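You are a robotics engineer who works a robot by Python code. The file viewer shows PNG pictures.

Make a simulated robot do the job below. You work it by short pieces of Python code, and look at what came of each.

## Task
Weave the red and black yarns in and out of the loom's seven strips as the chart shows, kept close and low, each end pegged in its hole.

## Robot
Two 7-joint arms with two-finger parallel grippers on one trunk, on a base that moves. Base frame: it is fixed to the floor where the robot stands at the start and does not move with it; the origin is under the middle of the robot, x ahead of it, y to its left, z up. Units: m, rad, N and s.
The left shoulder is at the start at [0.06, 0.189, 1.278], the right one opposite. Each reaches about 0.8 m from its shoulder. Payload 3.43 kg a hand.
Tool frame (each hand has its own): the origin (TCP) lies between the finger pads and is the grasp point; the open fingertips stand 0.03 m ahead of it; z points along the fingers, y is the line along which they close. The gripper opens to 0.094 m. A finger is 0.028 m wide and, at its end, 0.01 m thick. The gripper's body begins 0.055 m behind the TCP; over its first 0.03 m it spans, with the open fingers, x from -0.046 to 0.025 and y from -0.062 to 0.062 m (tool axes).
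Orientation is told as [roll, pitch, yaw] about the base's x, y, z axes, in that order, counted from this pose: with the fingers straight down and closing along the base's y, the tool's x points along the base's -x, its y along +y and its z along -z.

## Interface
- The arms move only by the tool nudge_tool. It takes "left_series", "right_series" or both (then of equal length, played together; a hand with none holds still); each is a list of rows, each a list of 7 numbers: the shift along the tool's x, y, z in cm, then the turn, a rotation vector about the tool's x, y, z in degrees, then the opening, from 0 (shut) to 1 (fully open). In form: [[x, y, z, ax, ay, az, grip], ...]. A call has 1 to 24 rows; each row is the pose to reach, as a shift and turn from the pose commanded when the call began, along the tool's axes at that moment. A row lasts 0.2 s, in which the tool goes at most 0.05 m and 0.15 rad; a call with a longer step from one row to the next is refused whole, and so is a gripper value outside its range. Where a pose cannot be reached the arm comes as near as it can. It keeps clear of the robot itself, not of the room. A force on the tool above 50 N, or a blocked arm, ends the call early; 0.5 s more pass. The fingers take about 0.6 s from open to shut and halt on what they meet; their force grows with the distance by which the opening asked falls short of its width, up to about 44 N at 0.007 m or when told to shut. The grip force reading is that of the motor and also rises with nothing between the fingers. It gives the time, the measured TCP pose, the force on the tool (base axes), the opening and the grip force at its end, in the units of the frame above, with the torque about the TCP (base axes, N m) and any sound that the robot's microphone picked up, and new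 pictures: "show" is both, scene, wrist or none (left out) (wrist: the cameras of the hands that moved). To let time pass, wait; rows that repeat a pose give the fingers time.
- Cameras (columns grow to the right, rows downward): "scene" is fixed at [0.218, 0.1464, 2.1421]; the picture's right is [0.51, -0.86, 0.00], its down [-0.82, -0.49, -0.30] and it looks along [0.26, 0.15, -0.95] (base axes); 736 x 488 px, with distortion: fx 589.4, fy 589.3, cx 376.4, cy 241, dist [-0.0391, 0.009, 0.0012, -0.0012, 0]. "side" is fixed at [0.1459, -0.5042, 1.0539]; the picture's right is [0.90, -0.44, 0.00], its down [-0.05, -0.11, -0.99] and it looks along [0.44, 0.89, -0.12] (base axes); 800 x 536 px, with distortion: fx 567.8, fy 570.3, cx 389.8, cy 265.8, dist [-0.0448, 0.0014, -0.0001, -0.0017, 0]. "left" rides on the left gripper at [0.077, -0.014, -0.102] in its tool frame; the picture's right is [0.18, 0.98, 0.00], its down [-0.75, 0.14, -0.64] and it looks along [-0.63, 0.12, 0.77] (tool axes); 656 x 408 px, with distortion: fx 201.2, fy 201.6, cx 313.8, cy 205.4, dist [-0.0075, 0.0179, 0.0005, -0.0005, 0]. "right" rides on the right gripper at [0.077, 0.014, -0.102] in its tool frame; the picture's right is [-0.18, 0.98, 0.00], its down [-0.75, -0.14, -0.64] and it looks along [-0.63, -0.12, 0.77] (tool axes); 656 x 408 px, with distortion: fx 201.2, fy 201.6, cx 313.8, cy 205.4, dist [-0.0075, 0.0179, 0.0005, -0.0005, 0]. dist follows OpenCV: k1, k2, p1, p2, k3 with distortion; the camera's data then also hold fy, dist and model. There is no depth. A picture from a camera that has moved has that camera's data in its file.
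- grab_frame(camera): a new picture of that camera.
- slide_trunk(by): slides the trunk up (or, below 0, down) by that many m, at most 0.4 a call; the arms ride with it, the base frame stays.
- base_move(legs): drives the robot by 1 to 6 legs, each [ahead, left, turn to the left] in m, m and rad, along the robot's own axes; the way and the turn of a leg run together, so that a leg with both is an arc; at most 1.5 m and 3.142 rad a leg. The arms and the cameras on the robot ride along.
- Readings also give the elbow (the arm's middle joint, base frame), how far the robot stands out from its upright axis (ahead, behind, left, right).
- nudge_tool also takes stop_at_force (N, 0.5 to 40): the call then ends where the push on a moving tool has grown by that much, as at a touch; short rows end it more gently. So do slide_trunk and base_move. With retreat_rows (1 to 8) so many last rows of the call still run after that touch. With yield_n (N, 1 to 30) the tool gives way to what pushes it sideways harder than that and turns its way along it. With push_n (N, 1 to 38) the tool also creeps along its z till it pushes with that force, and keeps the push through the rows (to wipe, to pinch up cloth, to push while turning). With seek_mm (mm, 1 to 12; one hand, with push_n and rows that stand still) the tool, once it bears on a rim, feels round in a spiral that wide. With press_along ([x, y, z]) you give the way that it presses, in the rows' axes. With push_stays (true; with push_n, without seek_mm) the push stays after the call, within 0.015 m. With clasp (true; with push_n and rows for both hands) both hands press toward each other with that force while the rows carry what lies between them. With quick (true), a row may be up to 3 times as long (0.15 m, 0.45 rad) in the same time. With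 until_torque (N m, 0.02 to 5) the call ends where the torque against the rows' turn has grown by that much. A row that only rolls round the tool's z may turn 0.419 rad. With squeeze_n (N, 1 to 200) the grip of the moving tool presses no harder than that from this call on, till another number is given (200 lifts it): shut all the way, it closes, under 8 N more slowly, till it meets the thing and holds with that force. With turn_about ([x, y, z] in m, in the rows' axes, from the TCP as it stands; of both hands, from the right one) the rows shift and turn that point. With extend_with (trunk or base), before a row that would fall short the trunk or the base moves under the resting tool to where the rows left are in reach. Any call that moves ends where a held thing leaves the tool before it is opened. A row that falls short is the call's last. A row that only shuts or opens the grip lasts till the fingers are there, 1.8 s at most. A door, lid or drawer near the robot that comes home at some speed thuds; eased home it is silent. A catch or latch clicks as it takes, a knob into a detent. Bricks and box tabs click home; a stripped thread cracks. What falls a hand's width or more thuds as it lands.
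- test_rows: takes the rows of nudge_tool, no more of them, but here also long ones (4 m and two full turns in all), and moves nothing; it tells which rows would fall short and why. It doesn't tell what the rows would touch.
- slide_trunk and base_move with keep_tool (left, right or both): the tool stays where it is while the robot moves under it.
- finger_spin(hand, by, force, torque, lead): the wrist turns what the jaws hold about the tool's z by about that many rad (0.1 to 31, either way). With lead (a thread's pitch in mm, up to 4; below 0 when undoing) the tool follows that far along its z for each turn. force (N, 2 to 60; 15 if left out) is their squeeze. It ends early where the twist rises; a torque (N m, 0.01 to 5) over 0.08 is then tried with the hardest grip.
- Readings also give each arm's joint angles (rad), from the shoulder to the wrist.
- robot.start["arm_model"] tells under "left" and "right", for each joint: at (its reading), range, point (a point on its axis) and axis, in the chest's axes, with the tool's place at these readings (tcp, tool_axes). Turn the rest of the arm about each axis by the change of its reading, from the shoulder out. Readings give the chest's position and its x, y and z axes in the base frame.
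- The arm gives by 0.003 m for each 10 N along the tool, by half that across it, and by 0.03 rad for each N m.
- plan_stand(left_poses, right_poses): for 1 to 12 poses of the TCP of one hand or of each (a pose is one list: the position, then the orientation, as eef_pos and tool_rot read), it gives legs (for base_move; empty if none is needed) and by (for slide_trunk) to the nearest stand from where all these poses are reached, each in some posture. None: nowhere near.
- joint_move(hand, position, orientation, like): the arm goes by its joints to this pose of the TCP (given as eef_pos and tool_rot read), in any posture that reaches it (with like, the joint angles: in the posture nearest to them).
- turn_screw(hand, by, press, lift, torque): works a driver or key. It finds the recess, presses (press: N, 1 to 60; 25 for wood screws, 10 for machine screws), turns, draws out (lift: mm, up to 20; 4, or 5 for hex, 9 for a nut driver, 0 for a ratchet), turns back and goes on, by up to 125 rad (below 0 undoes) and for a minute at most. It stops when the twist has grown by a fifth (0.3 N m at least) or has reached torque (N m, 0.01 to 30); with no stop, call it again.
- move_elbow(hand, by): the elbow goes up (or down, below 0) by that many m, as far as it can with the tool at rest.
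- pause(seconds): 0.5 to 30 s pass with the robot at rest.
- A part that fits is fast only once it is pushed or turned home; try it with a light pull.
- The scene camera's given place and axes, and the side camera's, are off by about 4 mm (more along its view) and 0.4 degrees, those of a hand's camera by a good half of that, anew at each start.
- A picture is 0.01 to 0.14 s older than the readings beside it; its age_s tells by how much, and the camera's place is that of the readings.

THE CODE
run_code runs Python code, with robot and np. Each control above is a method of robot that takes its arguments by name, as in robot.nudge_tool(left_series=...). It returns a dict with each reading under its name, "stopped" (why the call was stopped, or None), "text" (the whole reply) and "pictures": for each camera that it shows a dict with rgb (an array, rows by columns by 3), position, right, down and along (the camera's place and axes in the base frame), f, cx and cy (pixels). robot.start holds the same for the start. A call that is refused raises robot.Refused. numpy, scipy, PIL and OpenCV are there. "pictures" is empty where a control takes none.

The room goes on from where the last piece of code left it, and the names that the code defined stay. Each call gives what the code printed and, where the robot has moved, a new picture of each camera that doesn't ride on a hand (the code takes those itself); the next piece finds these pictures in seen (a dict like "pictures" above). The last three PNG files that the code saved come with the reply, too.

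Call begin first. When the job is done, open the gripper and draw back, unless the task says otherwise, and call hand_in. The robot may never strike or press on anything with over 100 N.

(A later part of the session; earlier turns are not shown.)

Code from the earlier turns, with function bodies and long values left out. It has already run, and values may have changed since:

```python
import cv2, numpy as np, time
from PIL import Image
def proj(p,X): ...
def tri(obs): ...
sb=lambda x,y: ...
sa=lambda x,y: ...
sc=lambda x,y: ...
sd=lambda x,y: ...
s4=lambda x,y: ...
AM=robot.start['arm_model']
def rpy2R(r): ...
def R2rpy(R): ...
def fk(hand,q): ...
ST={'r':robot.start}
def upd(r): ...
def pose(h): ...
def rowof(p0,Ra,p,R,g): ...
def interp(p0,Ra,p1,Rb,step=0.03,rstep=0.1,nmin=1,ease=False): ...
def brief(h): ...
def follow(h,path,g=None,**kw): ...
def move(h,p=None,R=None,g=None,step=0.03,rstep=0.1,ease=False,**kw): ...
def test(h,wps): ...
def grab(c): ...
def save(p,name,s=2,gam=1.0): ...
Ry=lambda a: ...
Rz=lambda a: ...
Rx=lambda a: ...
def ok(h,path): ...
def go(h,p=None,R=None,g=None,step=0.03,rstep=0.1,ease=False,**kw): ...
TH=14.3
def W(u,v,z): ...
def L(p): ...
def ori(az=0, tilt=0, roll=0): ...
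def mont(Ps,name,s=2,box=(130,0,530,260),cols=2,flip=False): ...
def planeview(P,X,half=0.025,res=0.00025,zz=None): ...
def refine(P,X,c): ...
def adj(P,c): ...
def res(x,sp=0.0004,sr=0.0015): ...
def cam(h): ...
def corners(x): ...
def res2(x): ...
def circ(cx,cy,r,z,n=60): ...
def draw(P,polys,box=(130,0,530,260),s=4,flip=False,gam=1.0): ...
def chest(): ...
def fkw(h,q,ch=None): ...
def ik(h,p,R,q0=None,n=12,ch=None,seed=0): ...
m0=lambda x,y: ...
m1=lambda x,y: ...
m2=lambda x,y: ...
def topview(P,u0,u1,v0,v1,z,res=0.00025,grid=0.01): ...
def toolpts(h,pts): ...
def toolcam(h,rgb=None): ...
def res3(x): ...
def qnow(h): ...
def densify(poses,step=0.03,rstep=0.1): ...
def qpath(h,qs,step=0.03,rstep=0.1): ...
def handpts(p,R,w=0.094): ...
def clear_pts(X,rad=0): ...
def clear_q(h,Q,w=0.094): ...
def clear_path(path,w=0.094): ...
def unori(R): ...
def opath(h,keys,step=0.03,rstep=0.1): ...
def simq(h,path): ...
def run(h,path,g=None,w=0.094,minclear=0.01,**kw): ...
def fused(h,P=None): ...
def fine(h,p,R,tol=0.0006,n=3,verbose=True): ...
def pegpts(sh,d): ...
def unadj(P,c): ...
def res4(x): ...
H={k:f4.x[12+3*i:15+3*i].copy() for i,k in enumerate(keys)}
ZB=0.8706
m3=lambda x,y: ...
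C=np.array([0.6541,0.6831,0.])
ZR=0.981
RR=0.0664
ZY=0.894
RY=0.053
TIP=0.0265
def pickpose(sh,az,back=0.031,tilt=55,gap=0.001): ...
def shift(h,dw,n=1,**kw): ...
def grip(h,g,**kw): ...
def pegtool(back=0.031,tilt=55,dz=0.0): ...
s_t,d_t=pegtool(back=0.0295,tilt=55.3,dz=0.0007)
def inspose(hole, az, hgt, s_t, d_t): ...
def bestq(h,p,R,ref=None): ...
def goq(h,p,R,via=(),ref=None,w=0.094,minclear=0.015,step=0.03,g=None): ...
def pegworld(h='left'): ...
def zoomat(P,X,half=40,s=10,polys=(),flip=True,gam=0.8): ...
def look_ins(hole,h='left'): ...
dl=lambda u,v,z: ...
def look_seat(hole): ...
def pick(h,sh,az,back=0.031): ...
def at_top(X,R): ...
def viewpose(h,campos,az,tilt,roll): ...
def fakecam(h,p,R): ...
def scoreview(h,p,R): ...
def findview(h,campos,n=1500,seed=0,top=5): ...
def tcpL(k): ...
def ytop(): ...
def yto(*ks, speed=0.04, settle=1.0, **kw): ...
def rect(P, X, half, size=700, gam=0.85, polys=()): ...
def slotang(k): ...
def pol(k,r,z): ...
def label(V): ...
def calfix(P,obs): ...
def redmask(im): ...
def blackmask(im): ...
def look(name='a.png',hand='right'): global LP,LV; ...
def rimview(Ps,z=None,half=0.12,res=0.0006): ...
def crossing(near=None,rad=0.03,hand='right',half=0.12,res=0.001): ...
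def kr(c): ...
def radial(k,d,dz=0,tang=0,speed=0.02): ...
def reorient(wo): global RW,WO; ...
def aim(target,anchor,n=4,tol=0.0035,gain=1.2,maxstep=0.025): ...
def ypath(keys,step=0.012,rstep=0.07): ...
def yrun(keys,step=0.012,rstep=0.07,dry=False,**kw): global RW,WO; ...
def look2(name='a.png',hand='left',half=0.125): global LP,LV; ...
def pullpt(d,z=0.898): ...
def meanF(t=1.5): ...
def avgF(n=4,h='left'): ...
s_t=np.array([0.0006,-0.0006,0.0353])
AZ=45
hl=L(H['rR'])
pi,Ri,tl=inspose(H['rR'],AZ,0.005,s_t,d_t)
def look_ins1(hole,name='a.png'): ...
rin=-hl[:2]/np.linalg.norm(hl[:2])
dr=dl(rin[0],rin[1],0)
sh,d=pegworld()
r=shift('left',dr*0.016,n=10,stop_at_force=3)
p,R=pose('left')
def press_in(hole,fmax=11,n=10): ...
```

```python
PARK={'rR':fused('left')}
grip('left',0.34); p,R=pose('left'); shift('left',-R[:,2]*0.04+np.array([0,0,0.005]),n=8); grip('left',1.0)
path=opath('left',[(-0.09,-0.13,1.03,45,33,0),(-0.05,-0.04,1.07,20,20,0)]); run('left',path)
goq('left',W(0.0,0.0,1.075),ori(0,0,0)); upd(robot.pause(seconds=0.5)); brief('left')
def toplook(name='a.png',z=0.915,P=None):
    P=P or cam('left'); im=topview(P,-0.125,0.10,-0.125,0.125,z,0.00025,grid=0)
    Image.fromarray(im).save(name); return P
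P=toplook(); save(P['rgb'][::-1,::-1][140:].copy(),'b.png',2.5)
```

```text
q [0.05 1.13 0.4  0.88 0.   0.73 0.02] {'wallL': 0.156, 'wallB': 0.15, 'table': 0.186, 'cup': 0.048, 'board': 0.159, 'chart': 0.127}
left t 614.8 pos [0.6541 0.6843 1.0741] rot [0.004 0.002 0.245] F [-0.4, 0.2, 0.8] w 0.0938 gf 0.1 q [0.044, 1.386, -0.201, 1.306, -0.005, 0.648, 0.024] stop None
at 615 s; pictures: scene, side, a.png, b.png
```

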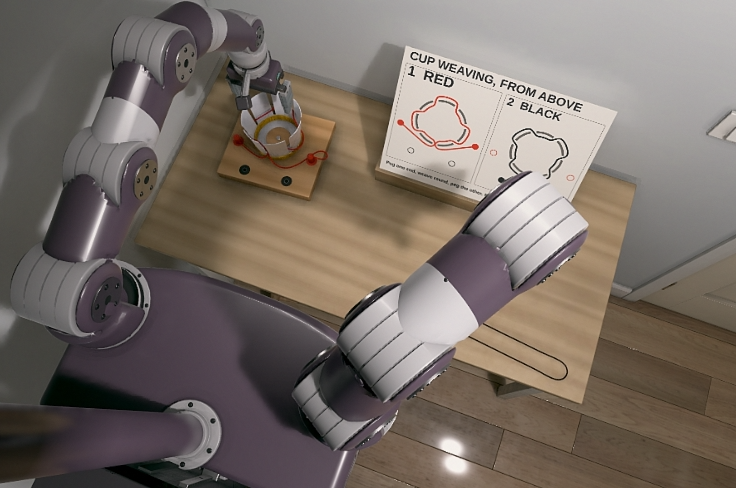

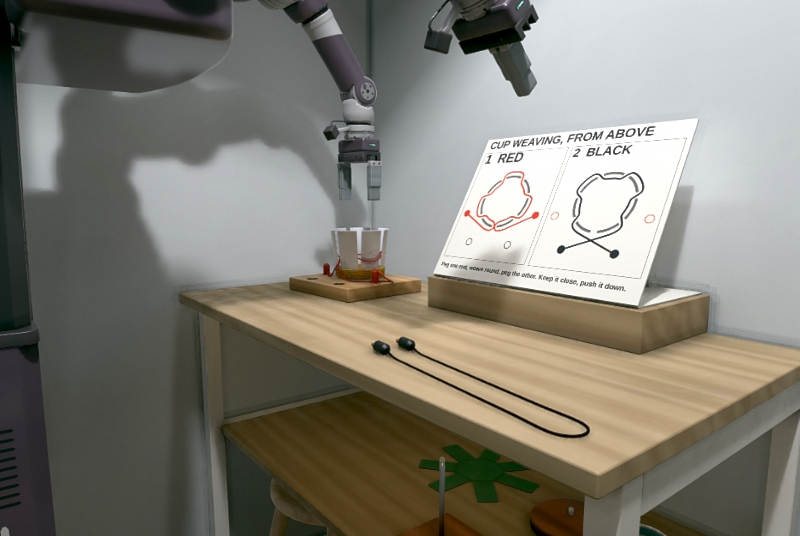

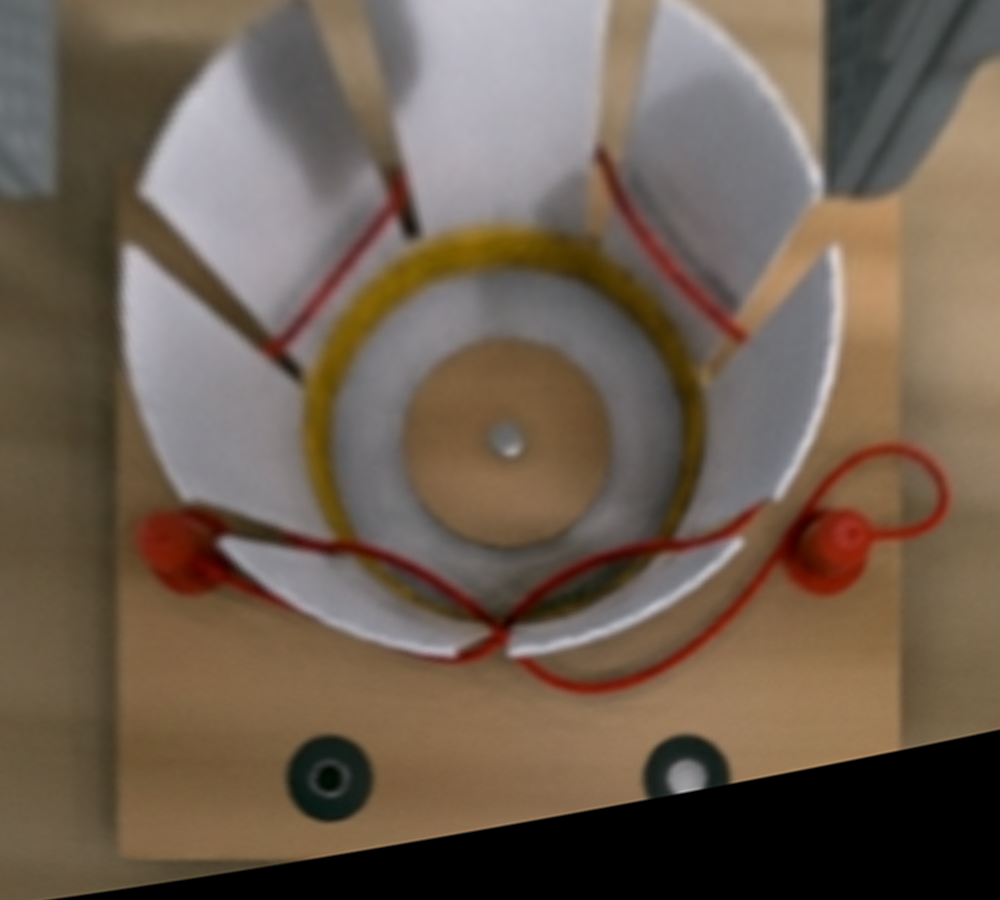

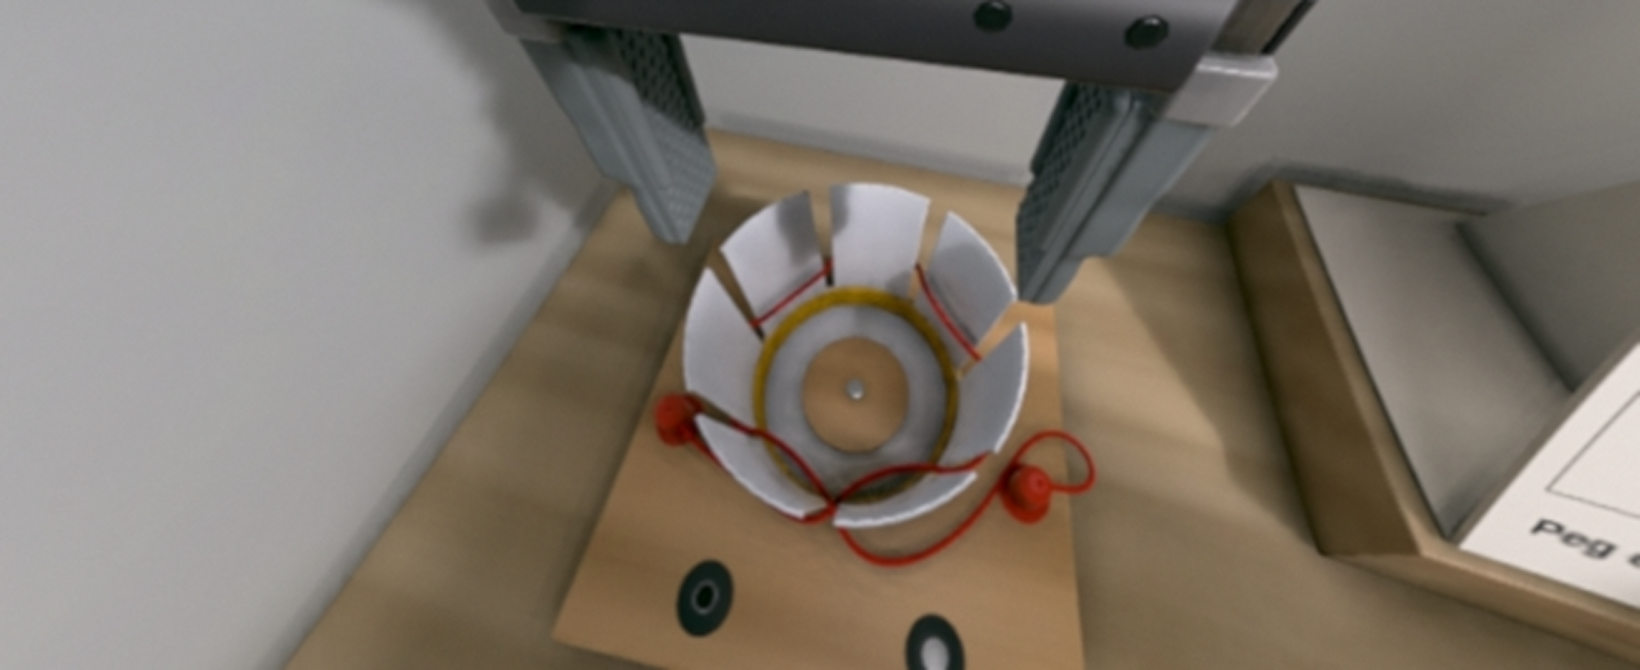

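```python
upd(robot.slide_trunk(by=-0.05,keep_tool='both')); print(ST['r']['chest position'])
def rwall(z): return RY-0.001+(RR-RY)*(z-ZY)/(ZR-ZY)
def pushpose(k,ztip,gap=0.002,inside=True):
    az=(np.degrees(slotang(k))+180)%360-180
    if not inside: az=(az+360)%360-180
    r=rwall(ztip)-gap-0.001-0.014
    return W(*pol(k,r,ztip+TIP)),ori(az,0,0)
for k in (2.2,2.8,4.2,4.8):
    print(k,[np.round(s,2) for z in (0.99,0.90) for s in ik('left',*pushpose(k,z),q0=qnow('left'))])
grip('left',0.0,squeeze_n=8); brief('left')
p,R=pushpose(2.2,0.995,0.008); go('left',p,R); p,R=pushpose(2.2,0.95,0.003); go('left',p,R,step=0.008,stop_at_force=3); fine('left',p,R,tol=0.001,n=2)
def wristview(P=None,name='a.png'):
    P=P or cam('left'); return draw(P,[],(195,90,435,245),5,flip=True,gam=0.9)
Image.fromarray(wristview()).save('a.png'); brief('left')
```

```text
[0.1348, 0.372, 1.3672]
2.2 [array([-0.04,  1.23,  0.4 ,  0.66,  0.  ,  0.84, -1.06]), array([-0.02,  1.58,  0.4 ,  0.26,  0.  ,  0.91, -1.09])]
2.8 [array([-0.  ,  1.38,  0.23,  0.59,  0.  ,  0.93, -0.56]), array([ 0.01,  1.76,  0.06,  0.39,  0.  ,  0.93, -0.57])]
4.2 [array([0.1 , 1.37, 0.26, 0.58, 0.  , 0.93, 0.59]), array([0.09, 1.74, 0.09, 0.38, 0.  , 0.93, 0.61])]
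4.8 [array([0.13, 1.23, 0.4 , 0.68, 0.  , 0.84, 1.1 ]), array([0.11, 1.57, 0.4 , 0.28, 0.  , 0.89, 1.12])]
left t 622.4 pos [0.654  0.6846 1.0737] rot [0.    0.006 0.242] F [-0.3, 0.4, 0.6] w 0.0003 gf 25.4 q [0.045, 1.262, -0.202, 1.375, 0.0, 0.714, 0.016] stop None
  err mm [-1.1 -1.   0.1] deg [-0.05  0.12  0.39]
  err mm [-0.3  0.9 -0.1] deg [-0.03  0.09 -0.08]
left t 628.9 pos [0.6804 0.6488 0.9766] rot [ 0.    -0.001 -0.919] F [0.1, -0.5, 0.3] w 0.0003 gf 25.8 q [-0.031, 1.562, -0.166, 1.016, 0.005, 0.728, -1.075] stop None
at 629 s; pictures: scene, side, a.png
```

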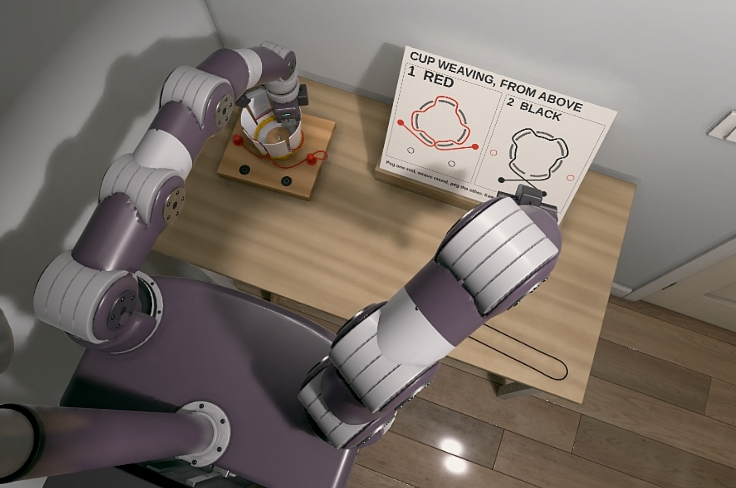

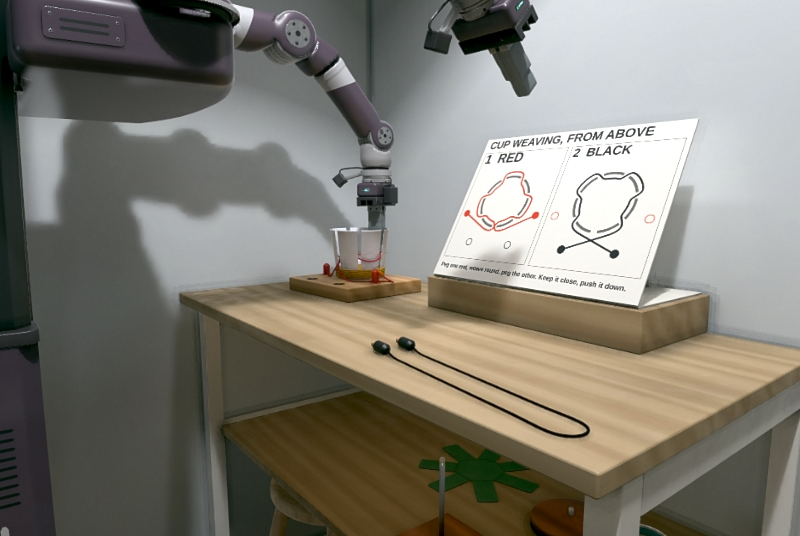

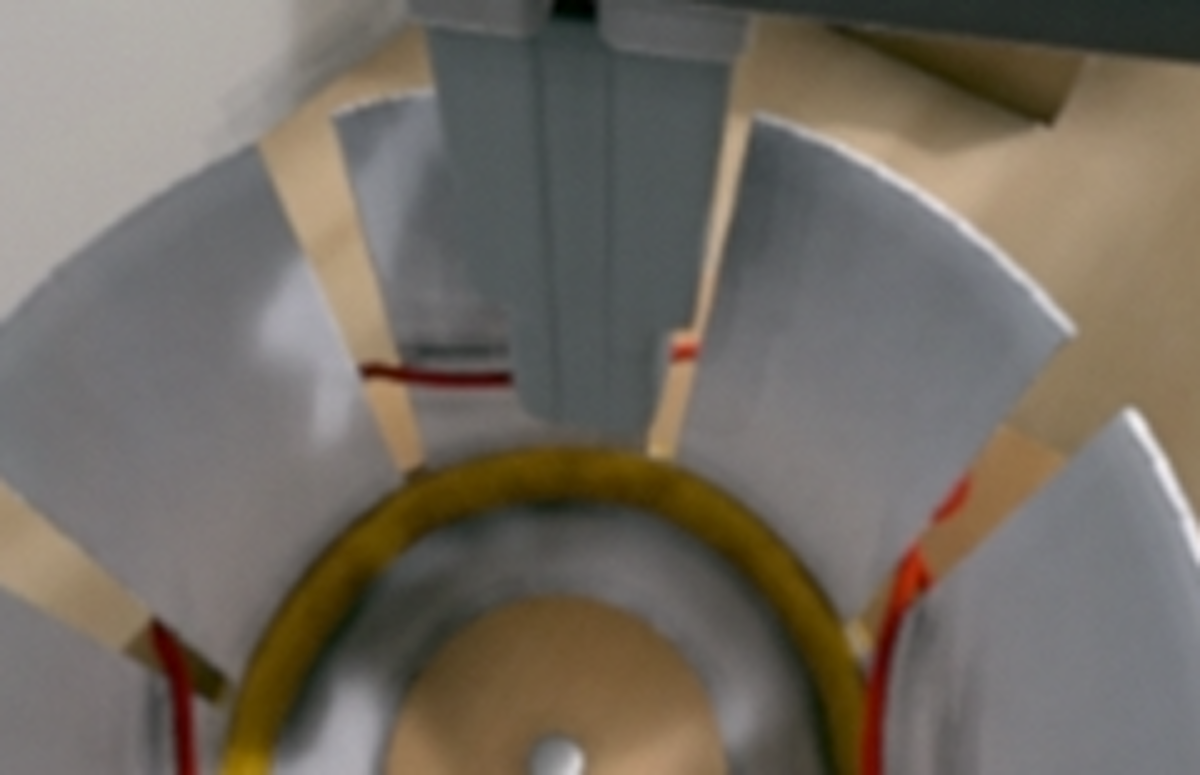

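```python
wristview()
```

```text
at 629 s; pictures: none, as the robot has not moved
```

```python
x=wristview()
Image.fromarray(x if isinstance(x,np.ndarray) else x[0]).save('a.png')
```

```text
at 629 s; pictures: a.png
```

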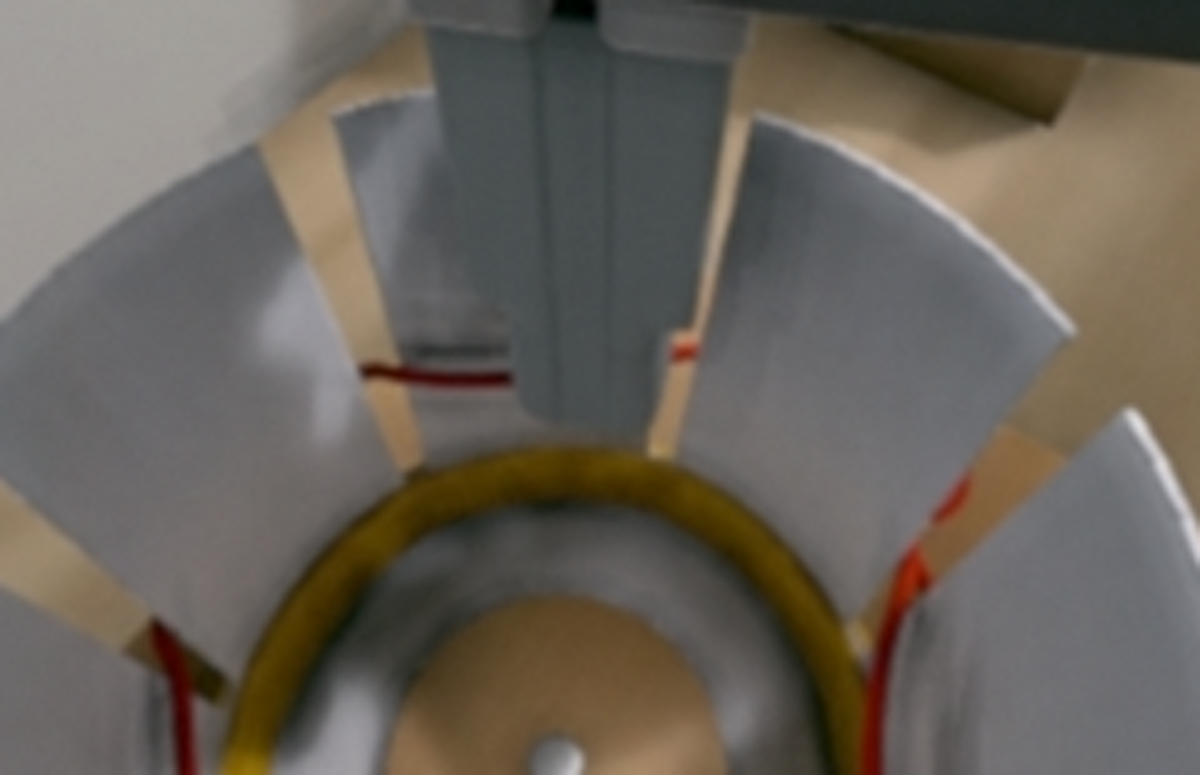

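```python
def slant(k,z1,gap=0.002,inside=True,f=3.0,step=0.003):
    p0,R=pose('left'); z0=p0[2]-TIP; n=max(2,int(abs(z1-z0)/step)); 
    path=[pushpose(k,z,gap,inside) for z in np.linspace(z0,z1,n+1)[1:]]
    kw={'stop_at_force':f} if z1<z0 else {}
    r=follow('left',path,**kw); p=L(pose('left')[0]); print('ztip',round(p[2]-TIP,4),'r',round(np.hypot(p[0],p[1]),4),'F',r['left_force'],r['stopped']); return r
def wv(P=None): 
    x=wristview(P); return cv2.resize(x,None,fx=0.6,fy=0.6,interpolation=cv2.INTER_AREA)
ims=[]
slant(2.2,0.925); ims.append(wv())
slant(2.2,0.910); ims.append(wv())
Image.fromarray(np.hstack(ims)).save('a.png')
```

```text
ztip 0.9237 r 0.0404 F [-0.4, 0.5, 0.2] None
ztip 0.9097 r 0.0355 F [0.5, 0.4, 0.4] None
at 632 s; pictures: scene, side, a.png
```

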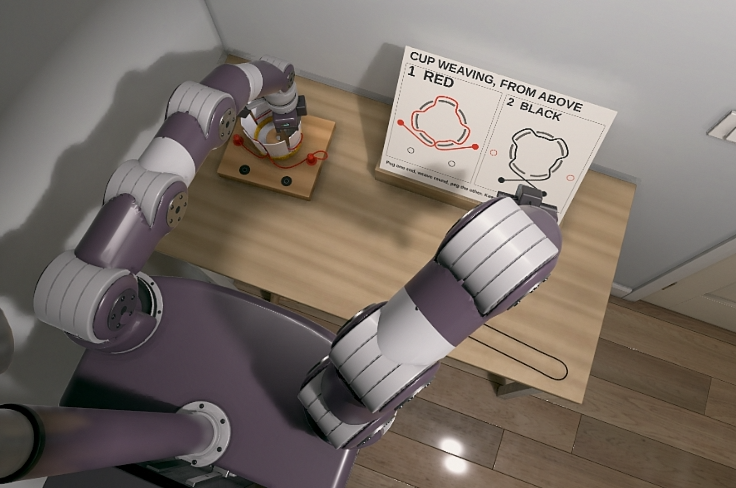

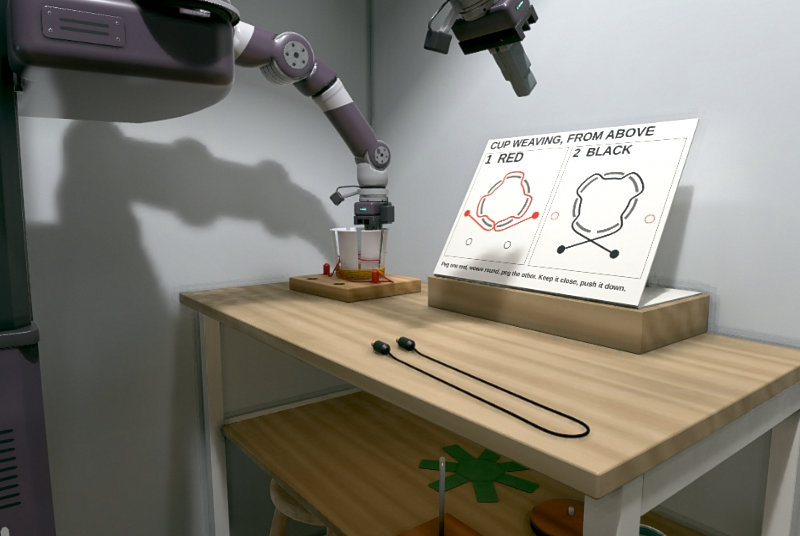

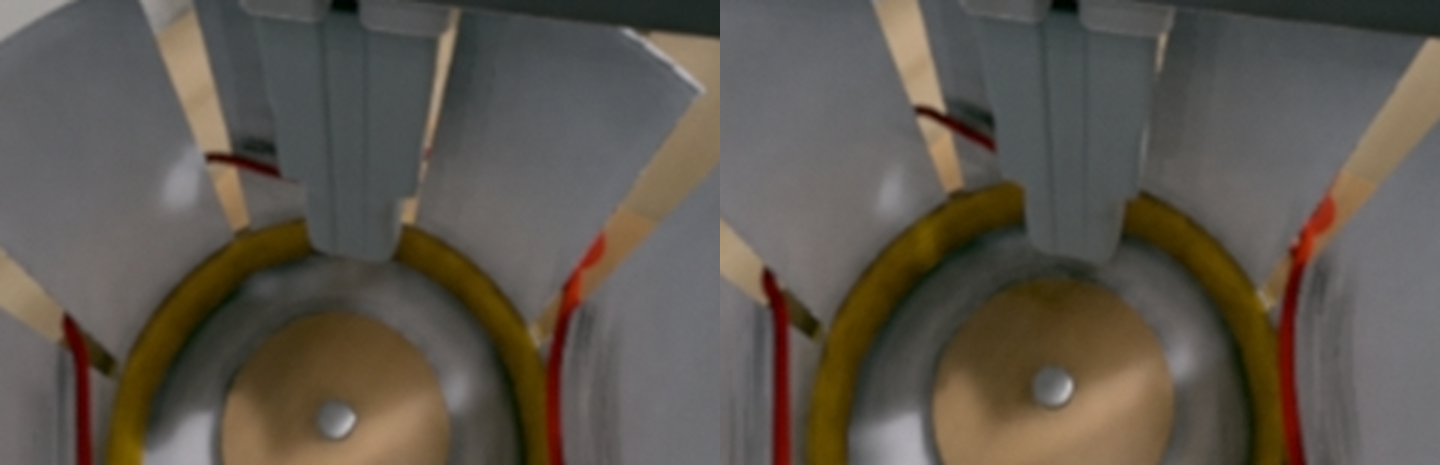

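```python
ims=[]
slant(2.2,0.9025,step=0.002); upd(robot.pause(seconds=0.5)); ims.append(wv())
slant(2.2,0.945,gap=0.004,step=0.006); ims.append(wv())
go('left',*pushpose(2.8,0.945,0.003),step=0.01,rstep=0.1); ims.append(wv())
Image.fromarray(np.hstack(ims)).save('a.png'); brief('left')
```

```text
ztip 0.9037 r 0.0368 F [-1.7, 0.4, 1.5] None
ztip 0.9449 r 0.0414 F [-0.2, -0.2, -0.5] None
left t 637.0 pos [0.6968 0.6681 0.9707] rot [ 0.005  0.004 -0.376] F [-0.7, -0.1, -0.5] w 0.0003 gf 25.2 q [0.0, 1.674, -0.183, 0.796, -0.007, 0.853, -0.555] stop None
at 637 s; pictures: scene, side
```

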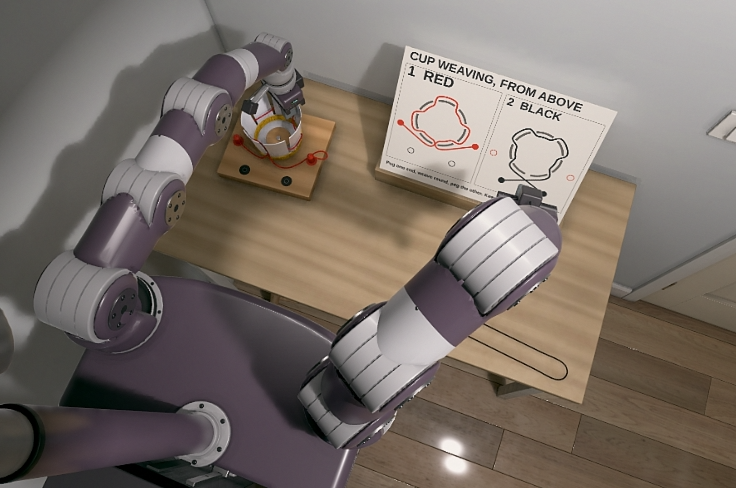

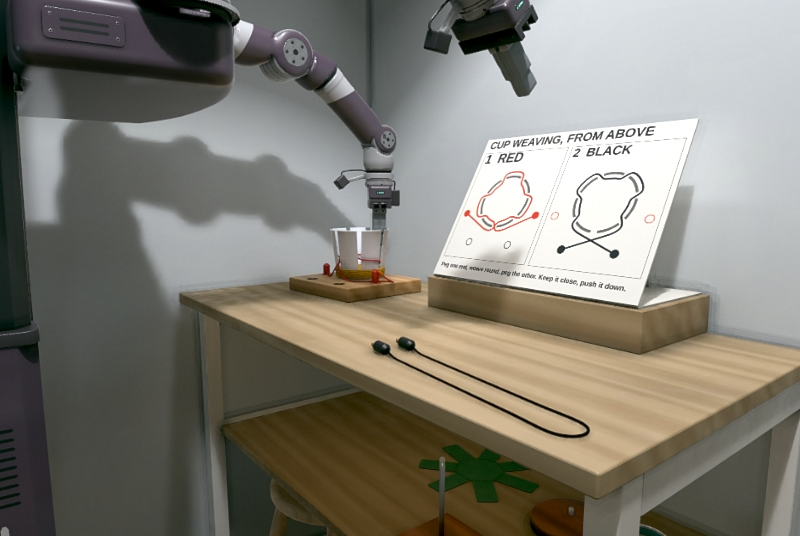

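```python
Image.fromarray(np.hstack(ims)).save('b.png'); import os; print(os.getcwd(), [i.shape for i in ims])
```

```text
/workdir/runs/start0 [(465, 720, 3), (465, 720, 3), (465, 720, 3)]
at 637 s; pictures: none, as the robot has not moved
```

```python
def sv(ims,name='a.png',maxw=1800):
    if isinstance(ims,list):
        h=max(i.shape[0] for i in ims); ims=np.hstack([np.pad(i,((0,h-i.shape[0]),(0,0),(0,0))) for i in ims])
    if ims.shape[1]>maxw: s=maxw/ims.shape[1]; ims=cv2.resize(ims,None,fx=s,fy=s,interpolation=cv2.INTER_AREA)
    Image.fromarray(ims).save(name)
sv(ims)
```

```text
at 637 s; pictures: a.png
```

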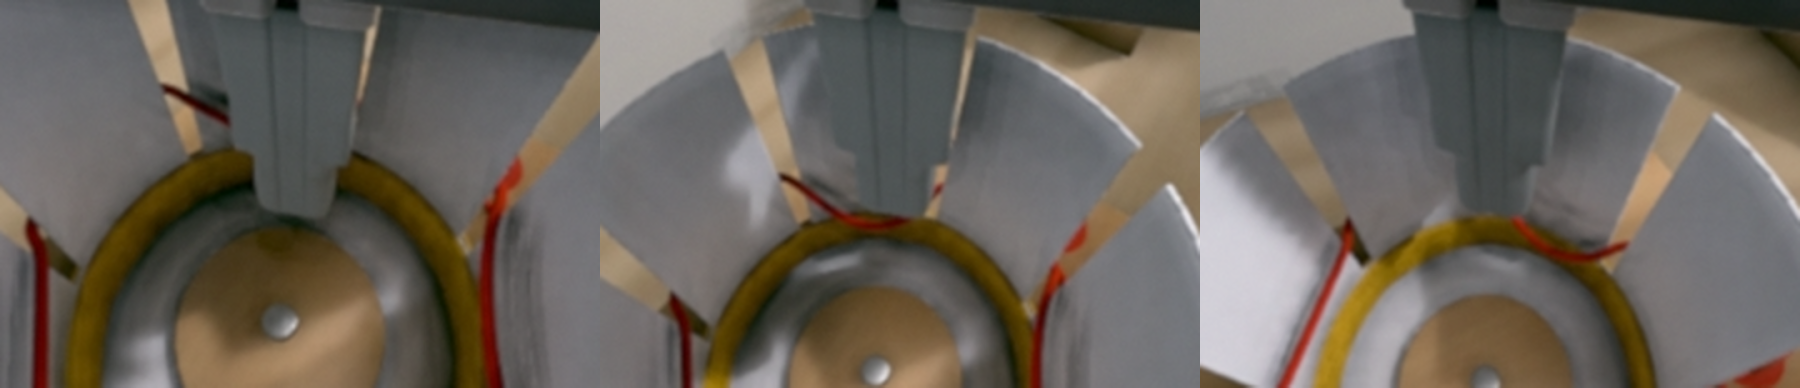

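```python
ims=[]
slant(2.8,0.912); slant(2.8,0.9025,step=0.002); upd(robot.pause(seconds=0.5)); ims.append(wv())
slant(2.8,0.95,gap=0.004,step=0.006); ims.append(wv())
sv(ims)
for k in (4.2,4.8,0.2,0.8,6.2,6.8):
    for ins in (True,False):
        for z in (0.95,0.9025):
            p,R=pushpose(k,z,0.002,ins); q=bestq('left',p,R); print(k,ins,z,None if q is None else np.round(q,2))
```

```text
ztip 0.9132 r 0.0365 F [-0.3, 1.2, -0.8] None
ztip 0.9023 r 0.0358 F [-0.2, 1.1, 0.2] None
ztip 0.9511 r 0.0417 F [0.0, -0.6, 0.1] None
4.2 True 0.95 [0.1  1.49 0.28 0.44 0.   0.93 0.6 ]
4.2 True 0.9025 [0.09 1.73 0.11 0.37 0.   0.93 0.61]
4.2 False 0.95 [ 0.1   1.49  0.29  0.44  0.    0.93 -2.54]
4.2 False 0.9025 [ 0.09  1.72  0.11  0.37  0.    0.93 -2.54]
4.8 True 0.95 [0.12 1.35 0.4  0.57 0.   0.82 1.11]
4.8 True 0.9025 [0.11 1.55 0.4  0.31 0.   0.88 1.12]
4.8 False 0.95 [ 0.12  1.35  0.4   0.57  0.    0.82 -2.03]
4.8 False 0.9025 [ 0.11  1.55  0.4   0.31  0.    0.88 -2.02]
0.2 True 0.95 [ 0.03  1.15  0.4   1.08  0.    0.51 -2.93]
0.2 True 0.9025 [ 0.03  1.32  0.4   0.88  0.    0.54 -2.93]
0.2 False 0.95 [0.03 1.15 0.4  1.08 0.   0.51 0.21]
0.2 False 0.9025 [0.03 1.32 0.4  0.88 0.   0.54 0.21]
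0.8 True 0.95 [-0.01  1.18  0.4   1.01  0.    0.56 -2.35]
0.8 True 0.9025 [-0.    1.35  0.4   0.81  0.    0.58 -2.36]
0.8 False 0.95 [-0.01  1.18  0.4   1.01  0.    0.56  0.8 ]
0.8 False 0.9025 [-0.    1.35  0.4   0.81  0.    0.58  0.78]
6.2 True 0.95 [0.11 1.17 0.4  1.01 0.   0.55 2.38]
6.2 True 0.9025 [0.1  1.34 0.4  0.82 0.   0.58 2.39]
6.2 False 0.95 [ 0.11  1.17  0.4   1.01  0.    0.55 -0.76]
6.2 False 0.9025 [ 0.1   1.34  0.4   0.82  0.    0.58 -0.75]
6.8 True 0.95 [0.06 1.15 0.4  1.08 0.   0.51 2.96]
6.8 True 0.9025 [0.06 1.32 0.4  0.89 0.   0.53 2.97]
6.8 False 0.95 [ 0.06  1.15  0.4   1.08  0.    0.51 -0.18]
6.8 False 0.9025 [ 0.06  1.32  0.4   0.89  0.    0.53 -0.18]
at 643 s; pictures: scene, side, a.png
```

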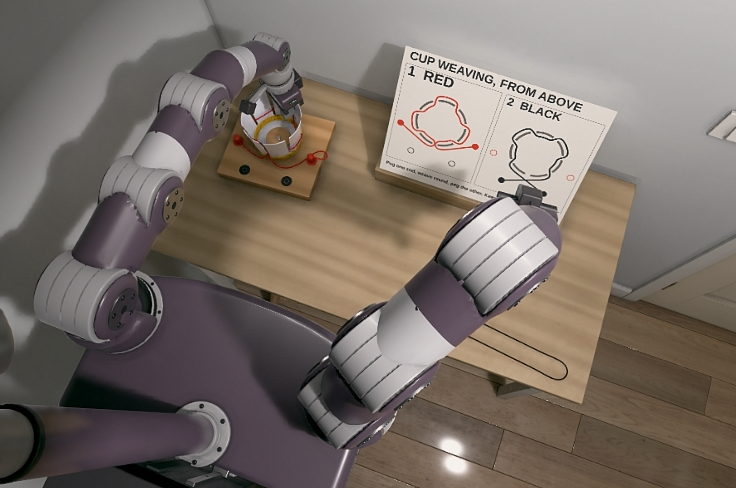

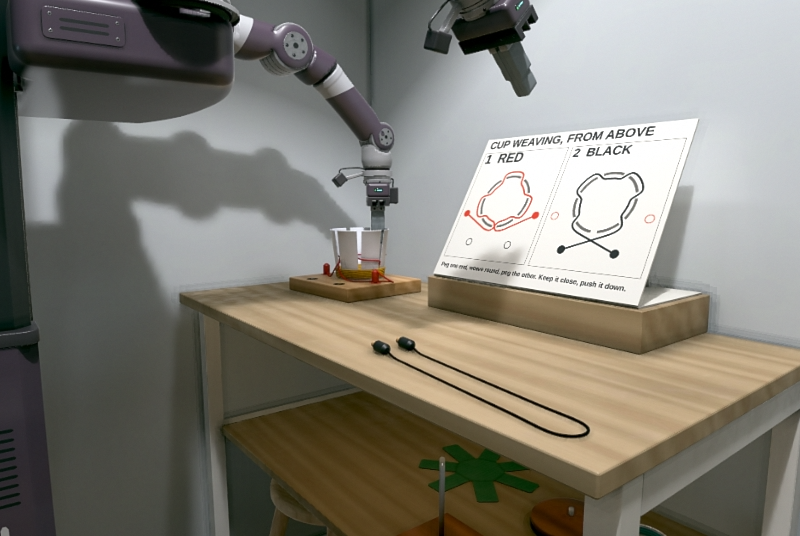

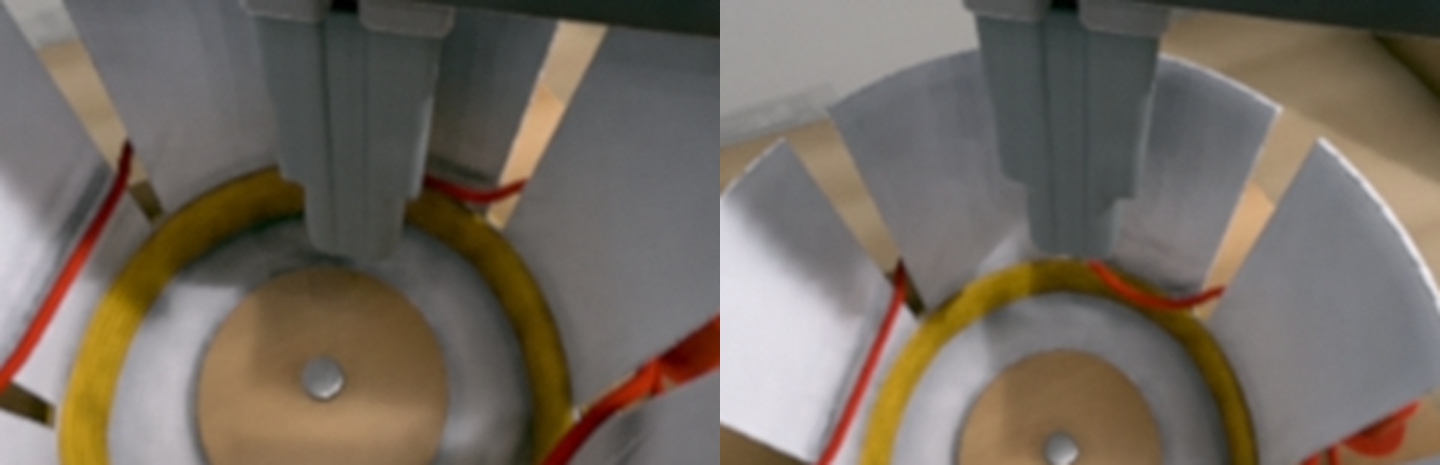

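```python
def around(k1,z=0.955,gap=0.006,inside=True,k0=None):
    p=L(pose('left')[0]); 
    if k0 is None: k0=((np.degrees(np.arctan2(p[1],p[0]))-180)%360)/(360/7)
    n=max(2,int(abs(k1-k0)*0.9/0.1)+1)
    path=[pushpose(k,z,gap,inside) for k in np.linspace(k0,k1,n+1)[1:]]
    if not ok('left',path): raise RuntimeError('unreach')
    return follow('left',path)
ims=[]
around(3.4); upd(robot.pause(seconds=0.5)); ims.append(wv())
around(4.2); upd(robot.pause(seconds=0.5)); ims.append(wv())
sv(ims); brief('left')
```

```text
left t 647.9 pos [0.6792 0.7165 0.9814] rot [ 0.    -0.002  0.879] F [0.5, 0.4, 0.5] w 0.0003 gf 25.7 q [0.093, 1.573, -0.112, 0.869, 0.0, 0.808, 0.602] stop None
at 648 s; pictures: scene, side, a.png
```

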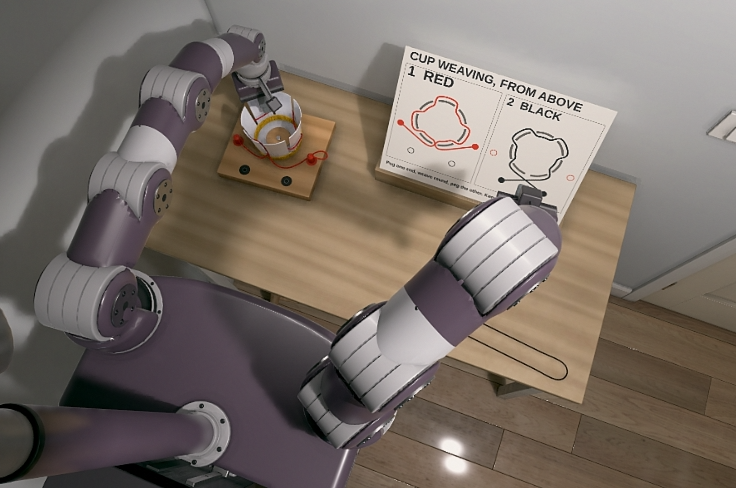

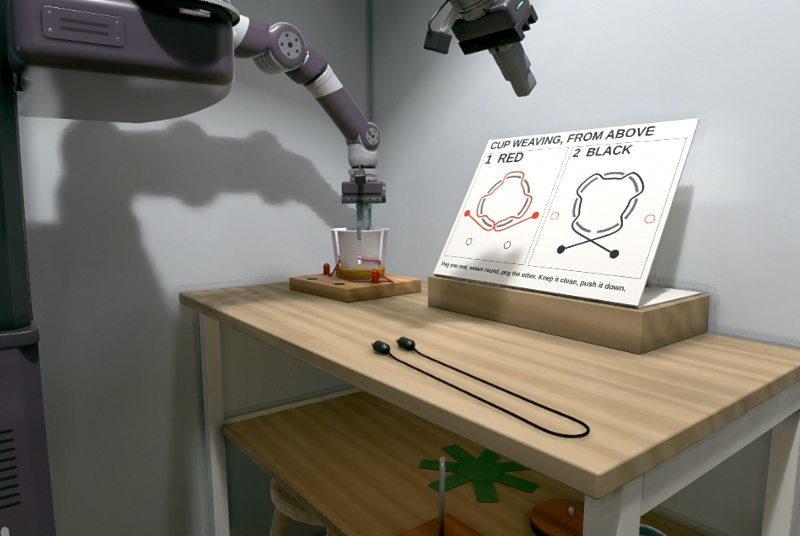

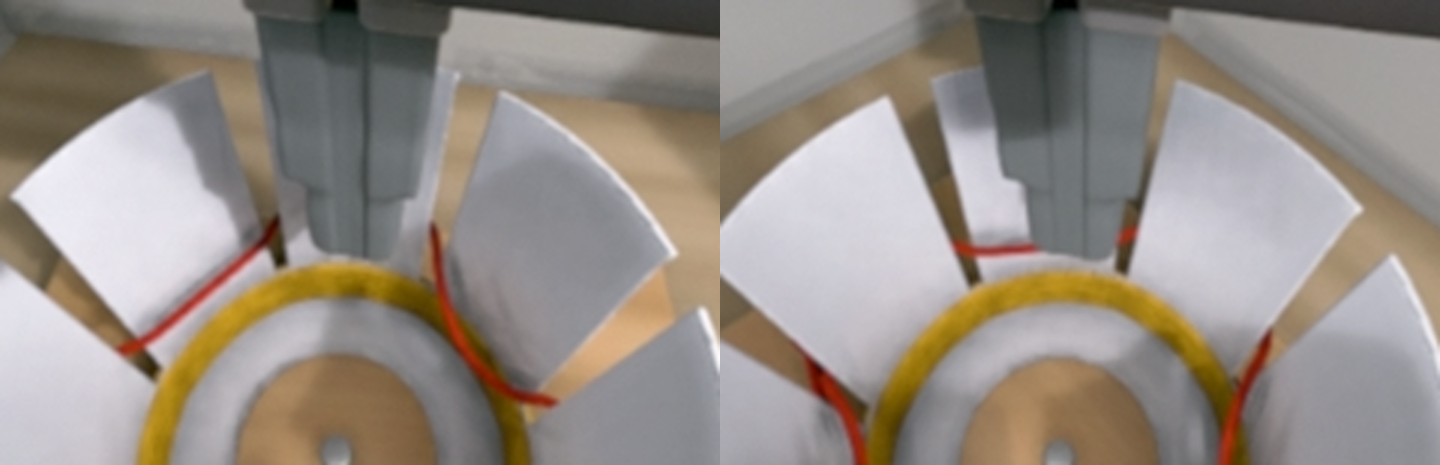

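```python
WT=np.degrees(np.arctan2(RR-RY,ZR-ZY)); print(WT)
def strad(k,ztip,side=1,dr=0.0,tilt=None):
    t=WT if tilt is None else tilt
    az=np.degrees(slotang(k))+180; R=ori(az,t,90*side)
    tip=W(*pol(k,rwall(ztip)+dr,ztip)); return tip-R[:,2]*TIP,R
print(chest())
```

```text
8.756059615974317
(array([0.135 , 0.3721, 1.3672]), array([[ 0.9833, -0.1821,  0.0022],
       [ 0.1821,  0.9833,  0.0001],
       [-0.0022,  0.0003,  1.    ]]))
at 648 s; pictures: none, as the robot has not moved
```

```python
c0,A0=chest()
print(np.array(AM['left']['range']))
for dz in (0,-0.08,-0.15):
    print('dz',dz)
    for k in range(7):
        out=[]
        for side in (1,-1):
            for z in (0.99,0.902):
                p,R=strad(k,z,side); S=ik('left',p,R,n=4,ch=(c0+[0,0,dz],A0))
                S=[s for s in S if abs(s[4])<1.6]
                out.append('-' if not S else str(np.round(S[0][[3,5,6]],2)))
        print(k,out)
```

```text
[[-2.2515  2.2515]
 [-0.3142  2.7053]
 [-0.4538  1.6581]
 [ 0.0349  2.5656]
 [-2.8623  2.8623]
 [-2.0071  0.9599]
 [-3.002   3.002 ]]
dz 0
0 ['[ 1.49  0.16 -1.54]', '[ 1.21  0.15 -1.54]', '[1.49 0.16 1.61]', '[1.21 0.15 1.61]']
1 ['[ 1.24  0.44 -0.18]', '[ 0.97  0.42 -0.2 ]', '[1.24 0.44 2.96]', '[0.97 0.42 2.94]']
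2 ['[0.74 0.93 0.53]', '[0.59 0.93 0.51]', '[ 0.73  0.93 -2.61]', '[ 0.59  0.93 -2.63]']
3 ['-', '-', '-', '-']
4 ['-', '-', '-', '-']
5 ['[0.67 0.93 2.64]', '[0.49 0.93 2.66]', '[ 0.67  0.93 -0.5 ]', '[ 0.49  0.93 -0.48]']
6 ['-', '-', '[1.26 0.42 0.21]', '[0.99 0.4  0.23]']
dz -0.08
0 ['[ 1.6   0.29 -1.54]', '[ 1.41  0.2  -1.54]', '[1.6  0.29 1.6 ]', '[1.41 0.2  1.6 ]']
1 ['[ 1.35  0.54 -0.25]', '[ 1.19  0.45 -0.22]', '[1.35 0.54 2.89]', '[1.19 0.45 2.92]']
2 ['[1.15 0.93 0.53]', '[0.63 0.93 0.51]', '[ 1.15  0.93 -2.61]', '[ 0.63  0.93 -2.63]']
3 ['-', '-', '-', '-']
4 ['-', '-', '-', '-']
5 ['[1.1  0.93 2.64]', '[0.6  0.93 2.66]', '[ 1.1   0.93 -0.5 ]', '[ 0.6   0.93 -0.48]']
6 ['-', '-', '[1.37 0.52 0.28]', '[1.2  0.43 0.26]']
dz -0.15
0 ['[ 1.63  0.44 -1.54]', '[ 1.51  0.3  -1.54]', '[1.62 0.44 1.6 ]', '[1.51 0.3  1.6 ]']
1 ['[ 1.38  0.67 -0.31]', '[ 1.3   0.53 -0.28]', '[1.38 0.67 2.83]', '[1.3  0.53 2.87]']
2 ['-', '[0.93 0.93 0.51]', '-', '[ 0.93  0.93 -2.63]']
3 ['-', '-', '-', '-']
4 ['-', '-', '-', '-']
5 ['-', '[0.87 0.93 2.66]', '-', '[ 0.87  0.93 -0.48]']
6 ['-', '-', '[1.4  0.66 0.34]', '[1.31 0.51 0.31]']
at 648 s; pictures: none, as the robot has not moved
```

```python
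def unwrap(P,k0=0,k1=7,z0=0.875,z1=0.985,res=0.00025,dr=0.0,gam=0.85):
    ks=np.arange(k1,k0,-res/(0.055*2*np.pi/7)); zs=np.arange(z1,z0,-res); K_,Z=np.meshgrid(ks,zs); a=slotang(K_); r=rwall(Z)+dr
    pts=np.stack([(r*np.cos(a)).ravel(),(r*np.sin(a)).ravel(),Z.ravel()],1)@Rz(TH).T+C
    uv=proj(P,pts).astype(np.float32)
    im=cv2.remap(P['rgb'],uv[:,0].reshape(Z.shape),uv[:,1].reshape(Z.shape),cv2.INTER_CUBIC); im=(255*(im/255.)**gam).astype(np.uint8)
    for k in range(int(np.ceil(k0)),int(np.floor(k1))+1):
        x=int((k1-k)/(ks[0]-ks[1])); cv2.putText(im,str(k%7),(x-5,14),0,0.6,(0,0,255),2)
        for z in np.arange(ZY,z1,0.01): cv2.line(im,(x-3,int((z1-z)/res)),(x+3,int((z1-z)/res)),(0,255,255),1)
    for z in np.arange(ZY,z1,0.01): cv2.putText(im,'%d'%round((z-ZY)*1000),(0,int((z1-z)/res)+4),0,0.4,(0,0,255),1)
    return im
P=cam('left'); sv(unwrap(P,1.5,8.5))
for k in (3,4):
    for side in (1,-1):
        for dz in (0,-0.1):
            for z in (0.99,0.902):
                p,R=strad(k,z,side); S=ik('left',p,R,n=8,ch=(c0+[0,0,dz],A0)); print(k,side,dz,z,[np.round(s,2) for s in S])
```

```text
3 1 0 0.99 []
3 1 0 0.902 []
3 1 -0.1 0.99 []
3 1 -0.1 0.902 []
3 -1 0 0.99 []
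3 -1 0 0.902 []
3 -1 -0.1 0.99 []
3 -1 -0.1 0.902 []
4 1 0 0.99 []
4 1 0 0.902 []
4 1 -0.1 0.99 []
4 1 -0.1 0.902 []
4 -1 0 0.99 []
4 -1 0 0.902 []
4 -1 -0.1 0.99 []
4 -1 -0.1 0.902 []
at 648 s; pictures: a.png
```

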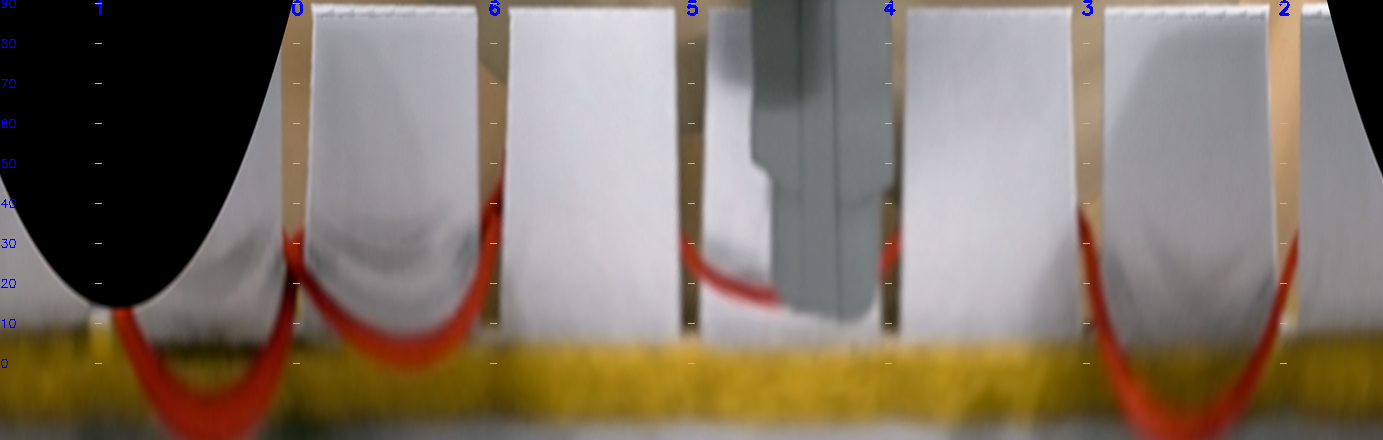

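```python
ims=[]
go('left',*pushpose(4.0,0.945,0.001),step=0.01)
fine('left',*pushpose(4.0,0.945,0.001),n=2)
slant(4.0,0.915,gap=0.0007); ims.append(wv()); slant(4.0,0.9025,gap=0.0007,step=0.002); upd(robot.pause(seconds=0.5)); ims.append(wv())
slant(4.0,0.95,gap=0.005,step=0.006); around(4.5); upd(robot.pause(seconds=0.5)); P=cam('left'); ims.append(wv(P))
sv(ims); sv(unwrap(P,1.5,8.5),'b.png')
```

```text
err mm [ 0.5 -0.2 -0.9] deg [-0.26 -0.23 -0.18]
  err mm [-0.6  0.5 -0.7] deg [-0.3  -0.3  -0.22]
  err mm [-0.5  1.8 -0.2] deg [0.23 0.32 0.29]
STOPPED stopped in row 3 (left hand): the force on the tool changed by as much as was asked; the commanded pose now lies on the row's line, as far along as the tool got
ztip 0.9408 r 0.0433 F [0.7, -0.3, 0.3] stopped in row 3 (left hand): the force on the tool changed by as much as was asked; the commanded pose now lies on the row's line, as far along as the tool got
STOPPED stopped in row 2 (left hand): the force on the tool changed by as much as was asked; the commanded pose now lies on the row's line, as far along as the tool got
ztip 0.9415 r 0.0444 F [-0.9, -2.2, -0.9] stopped in row 2 (left hand): the force on the tool changed by as much as was asked; the commanded pose now lies on the row's line, as far along as the tool got
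ztip 0.9492 r 0.0414 F [-0.3, 1.9, -0.1] None
at 656 s; pictures: scene, side, a.png, b.png
```

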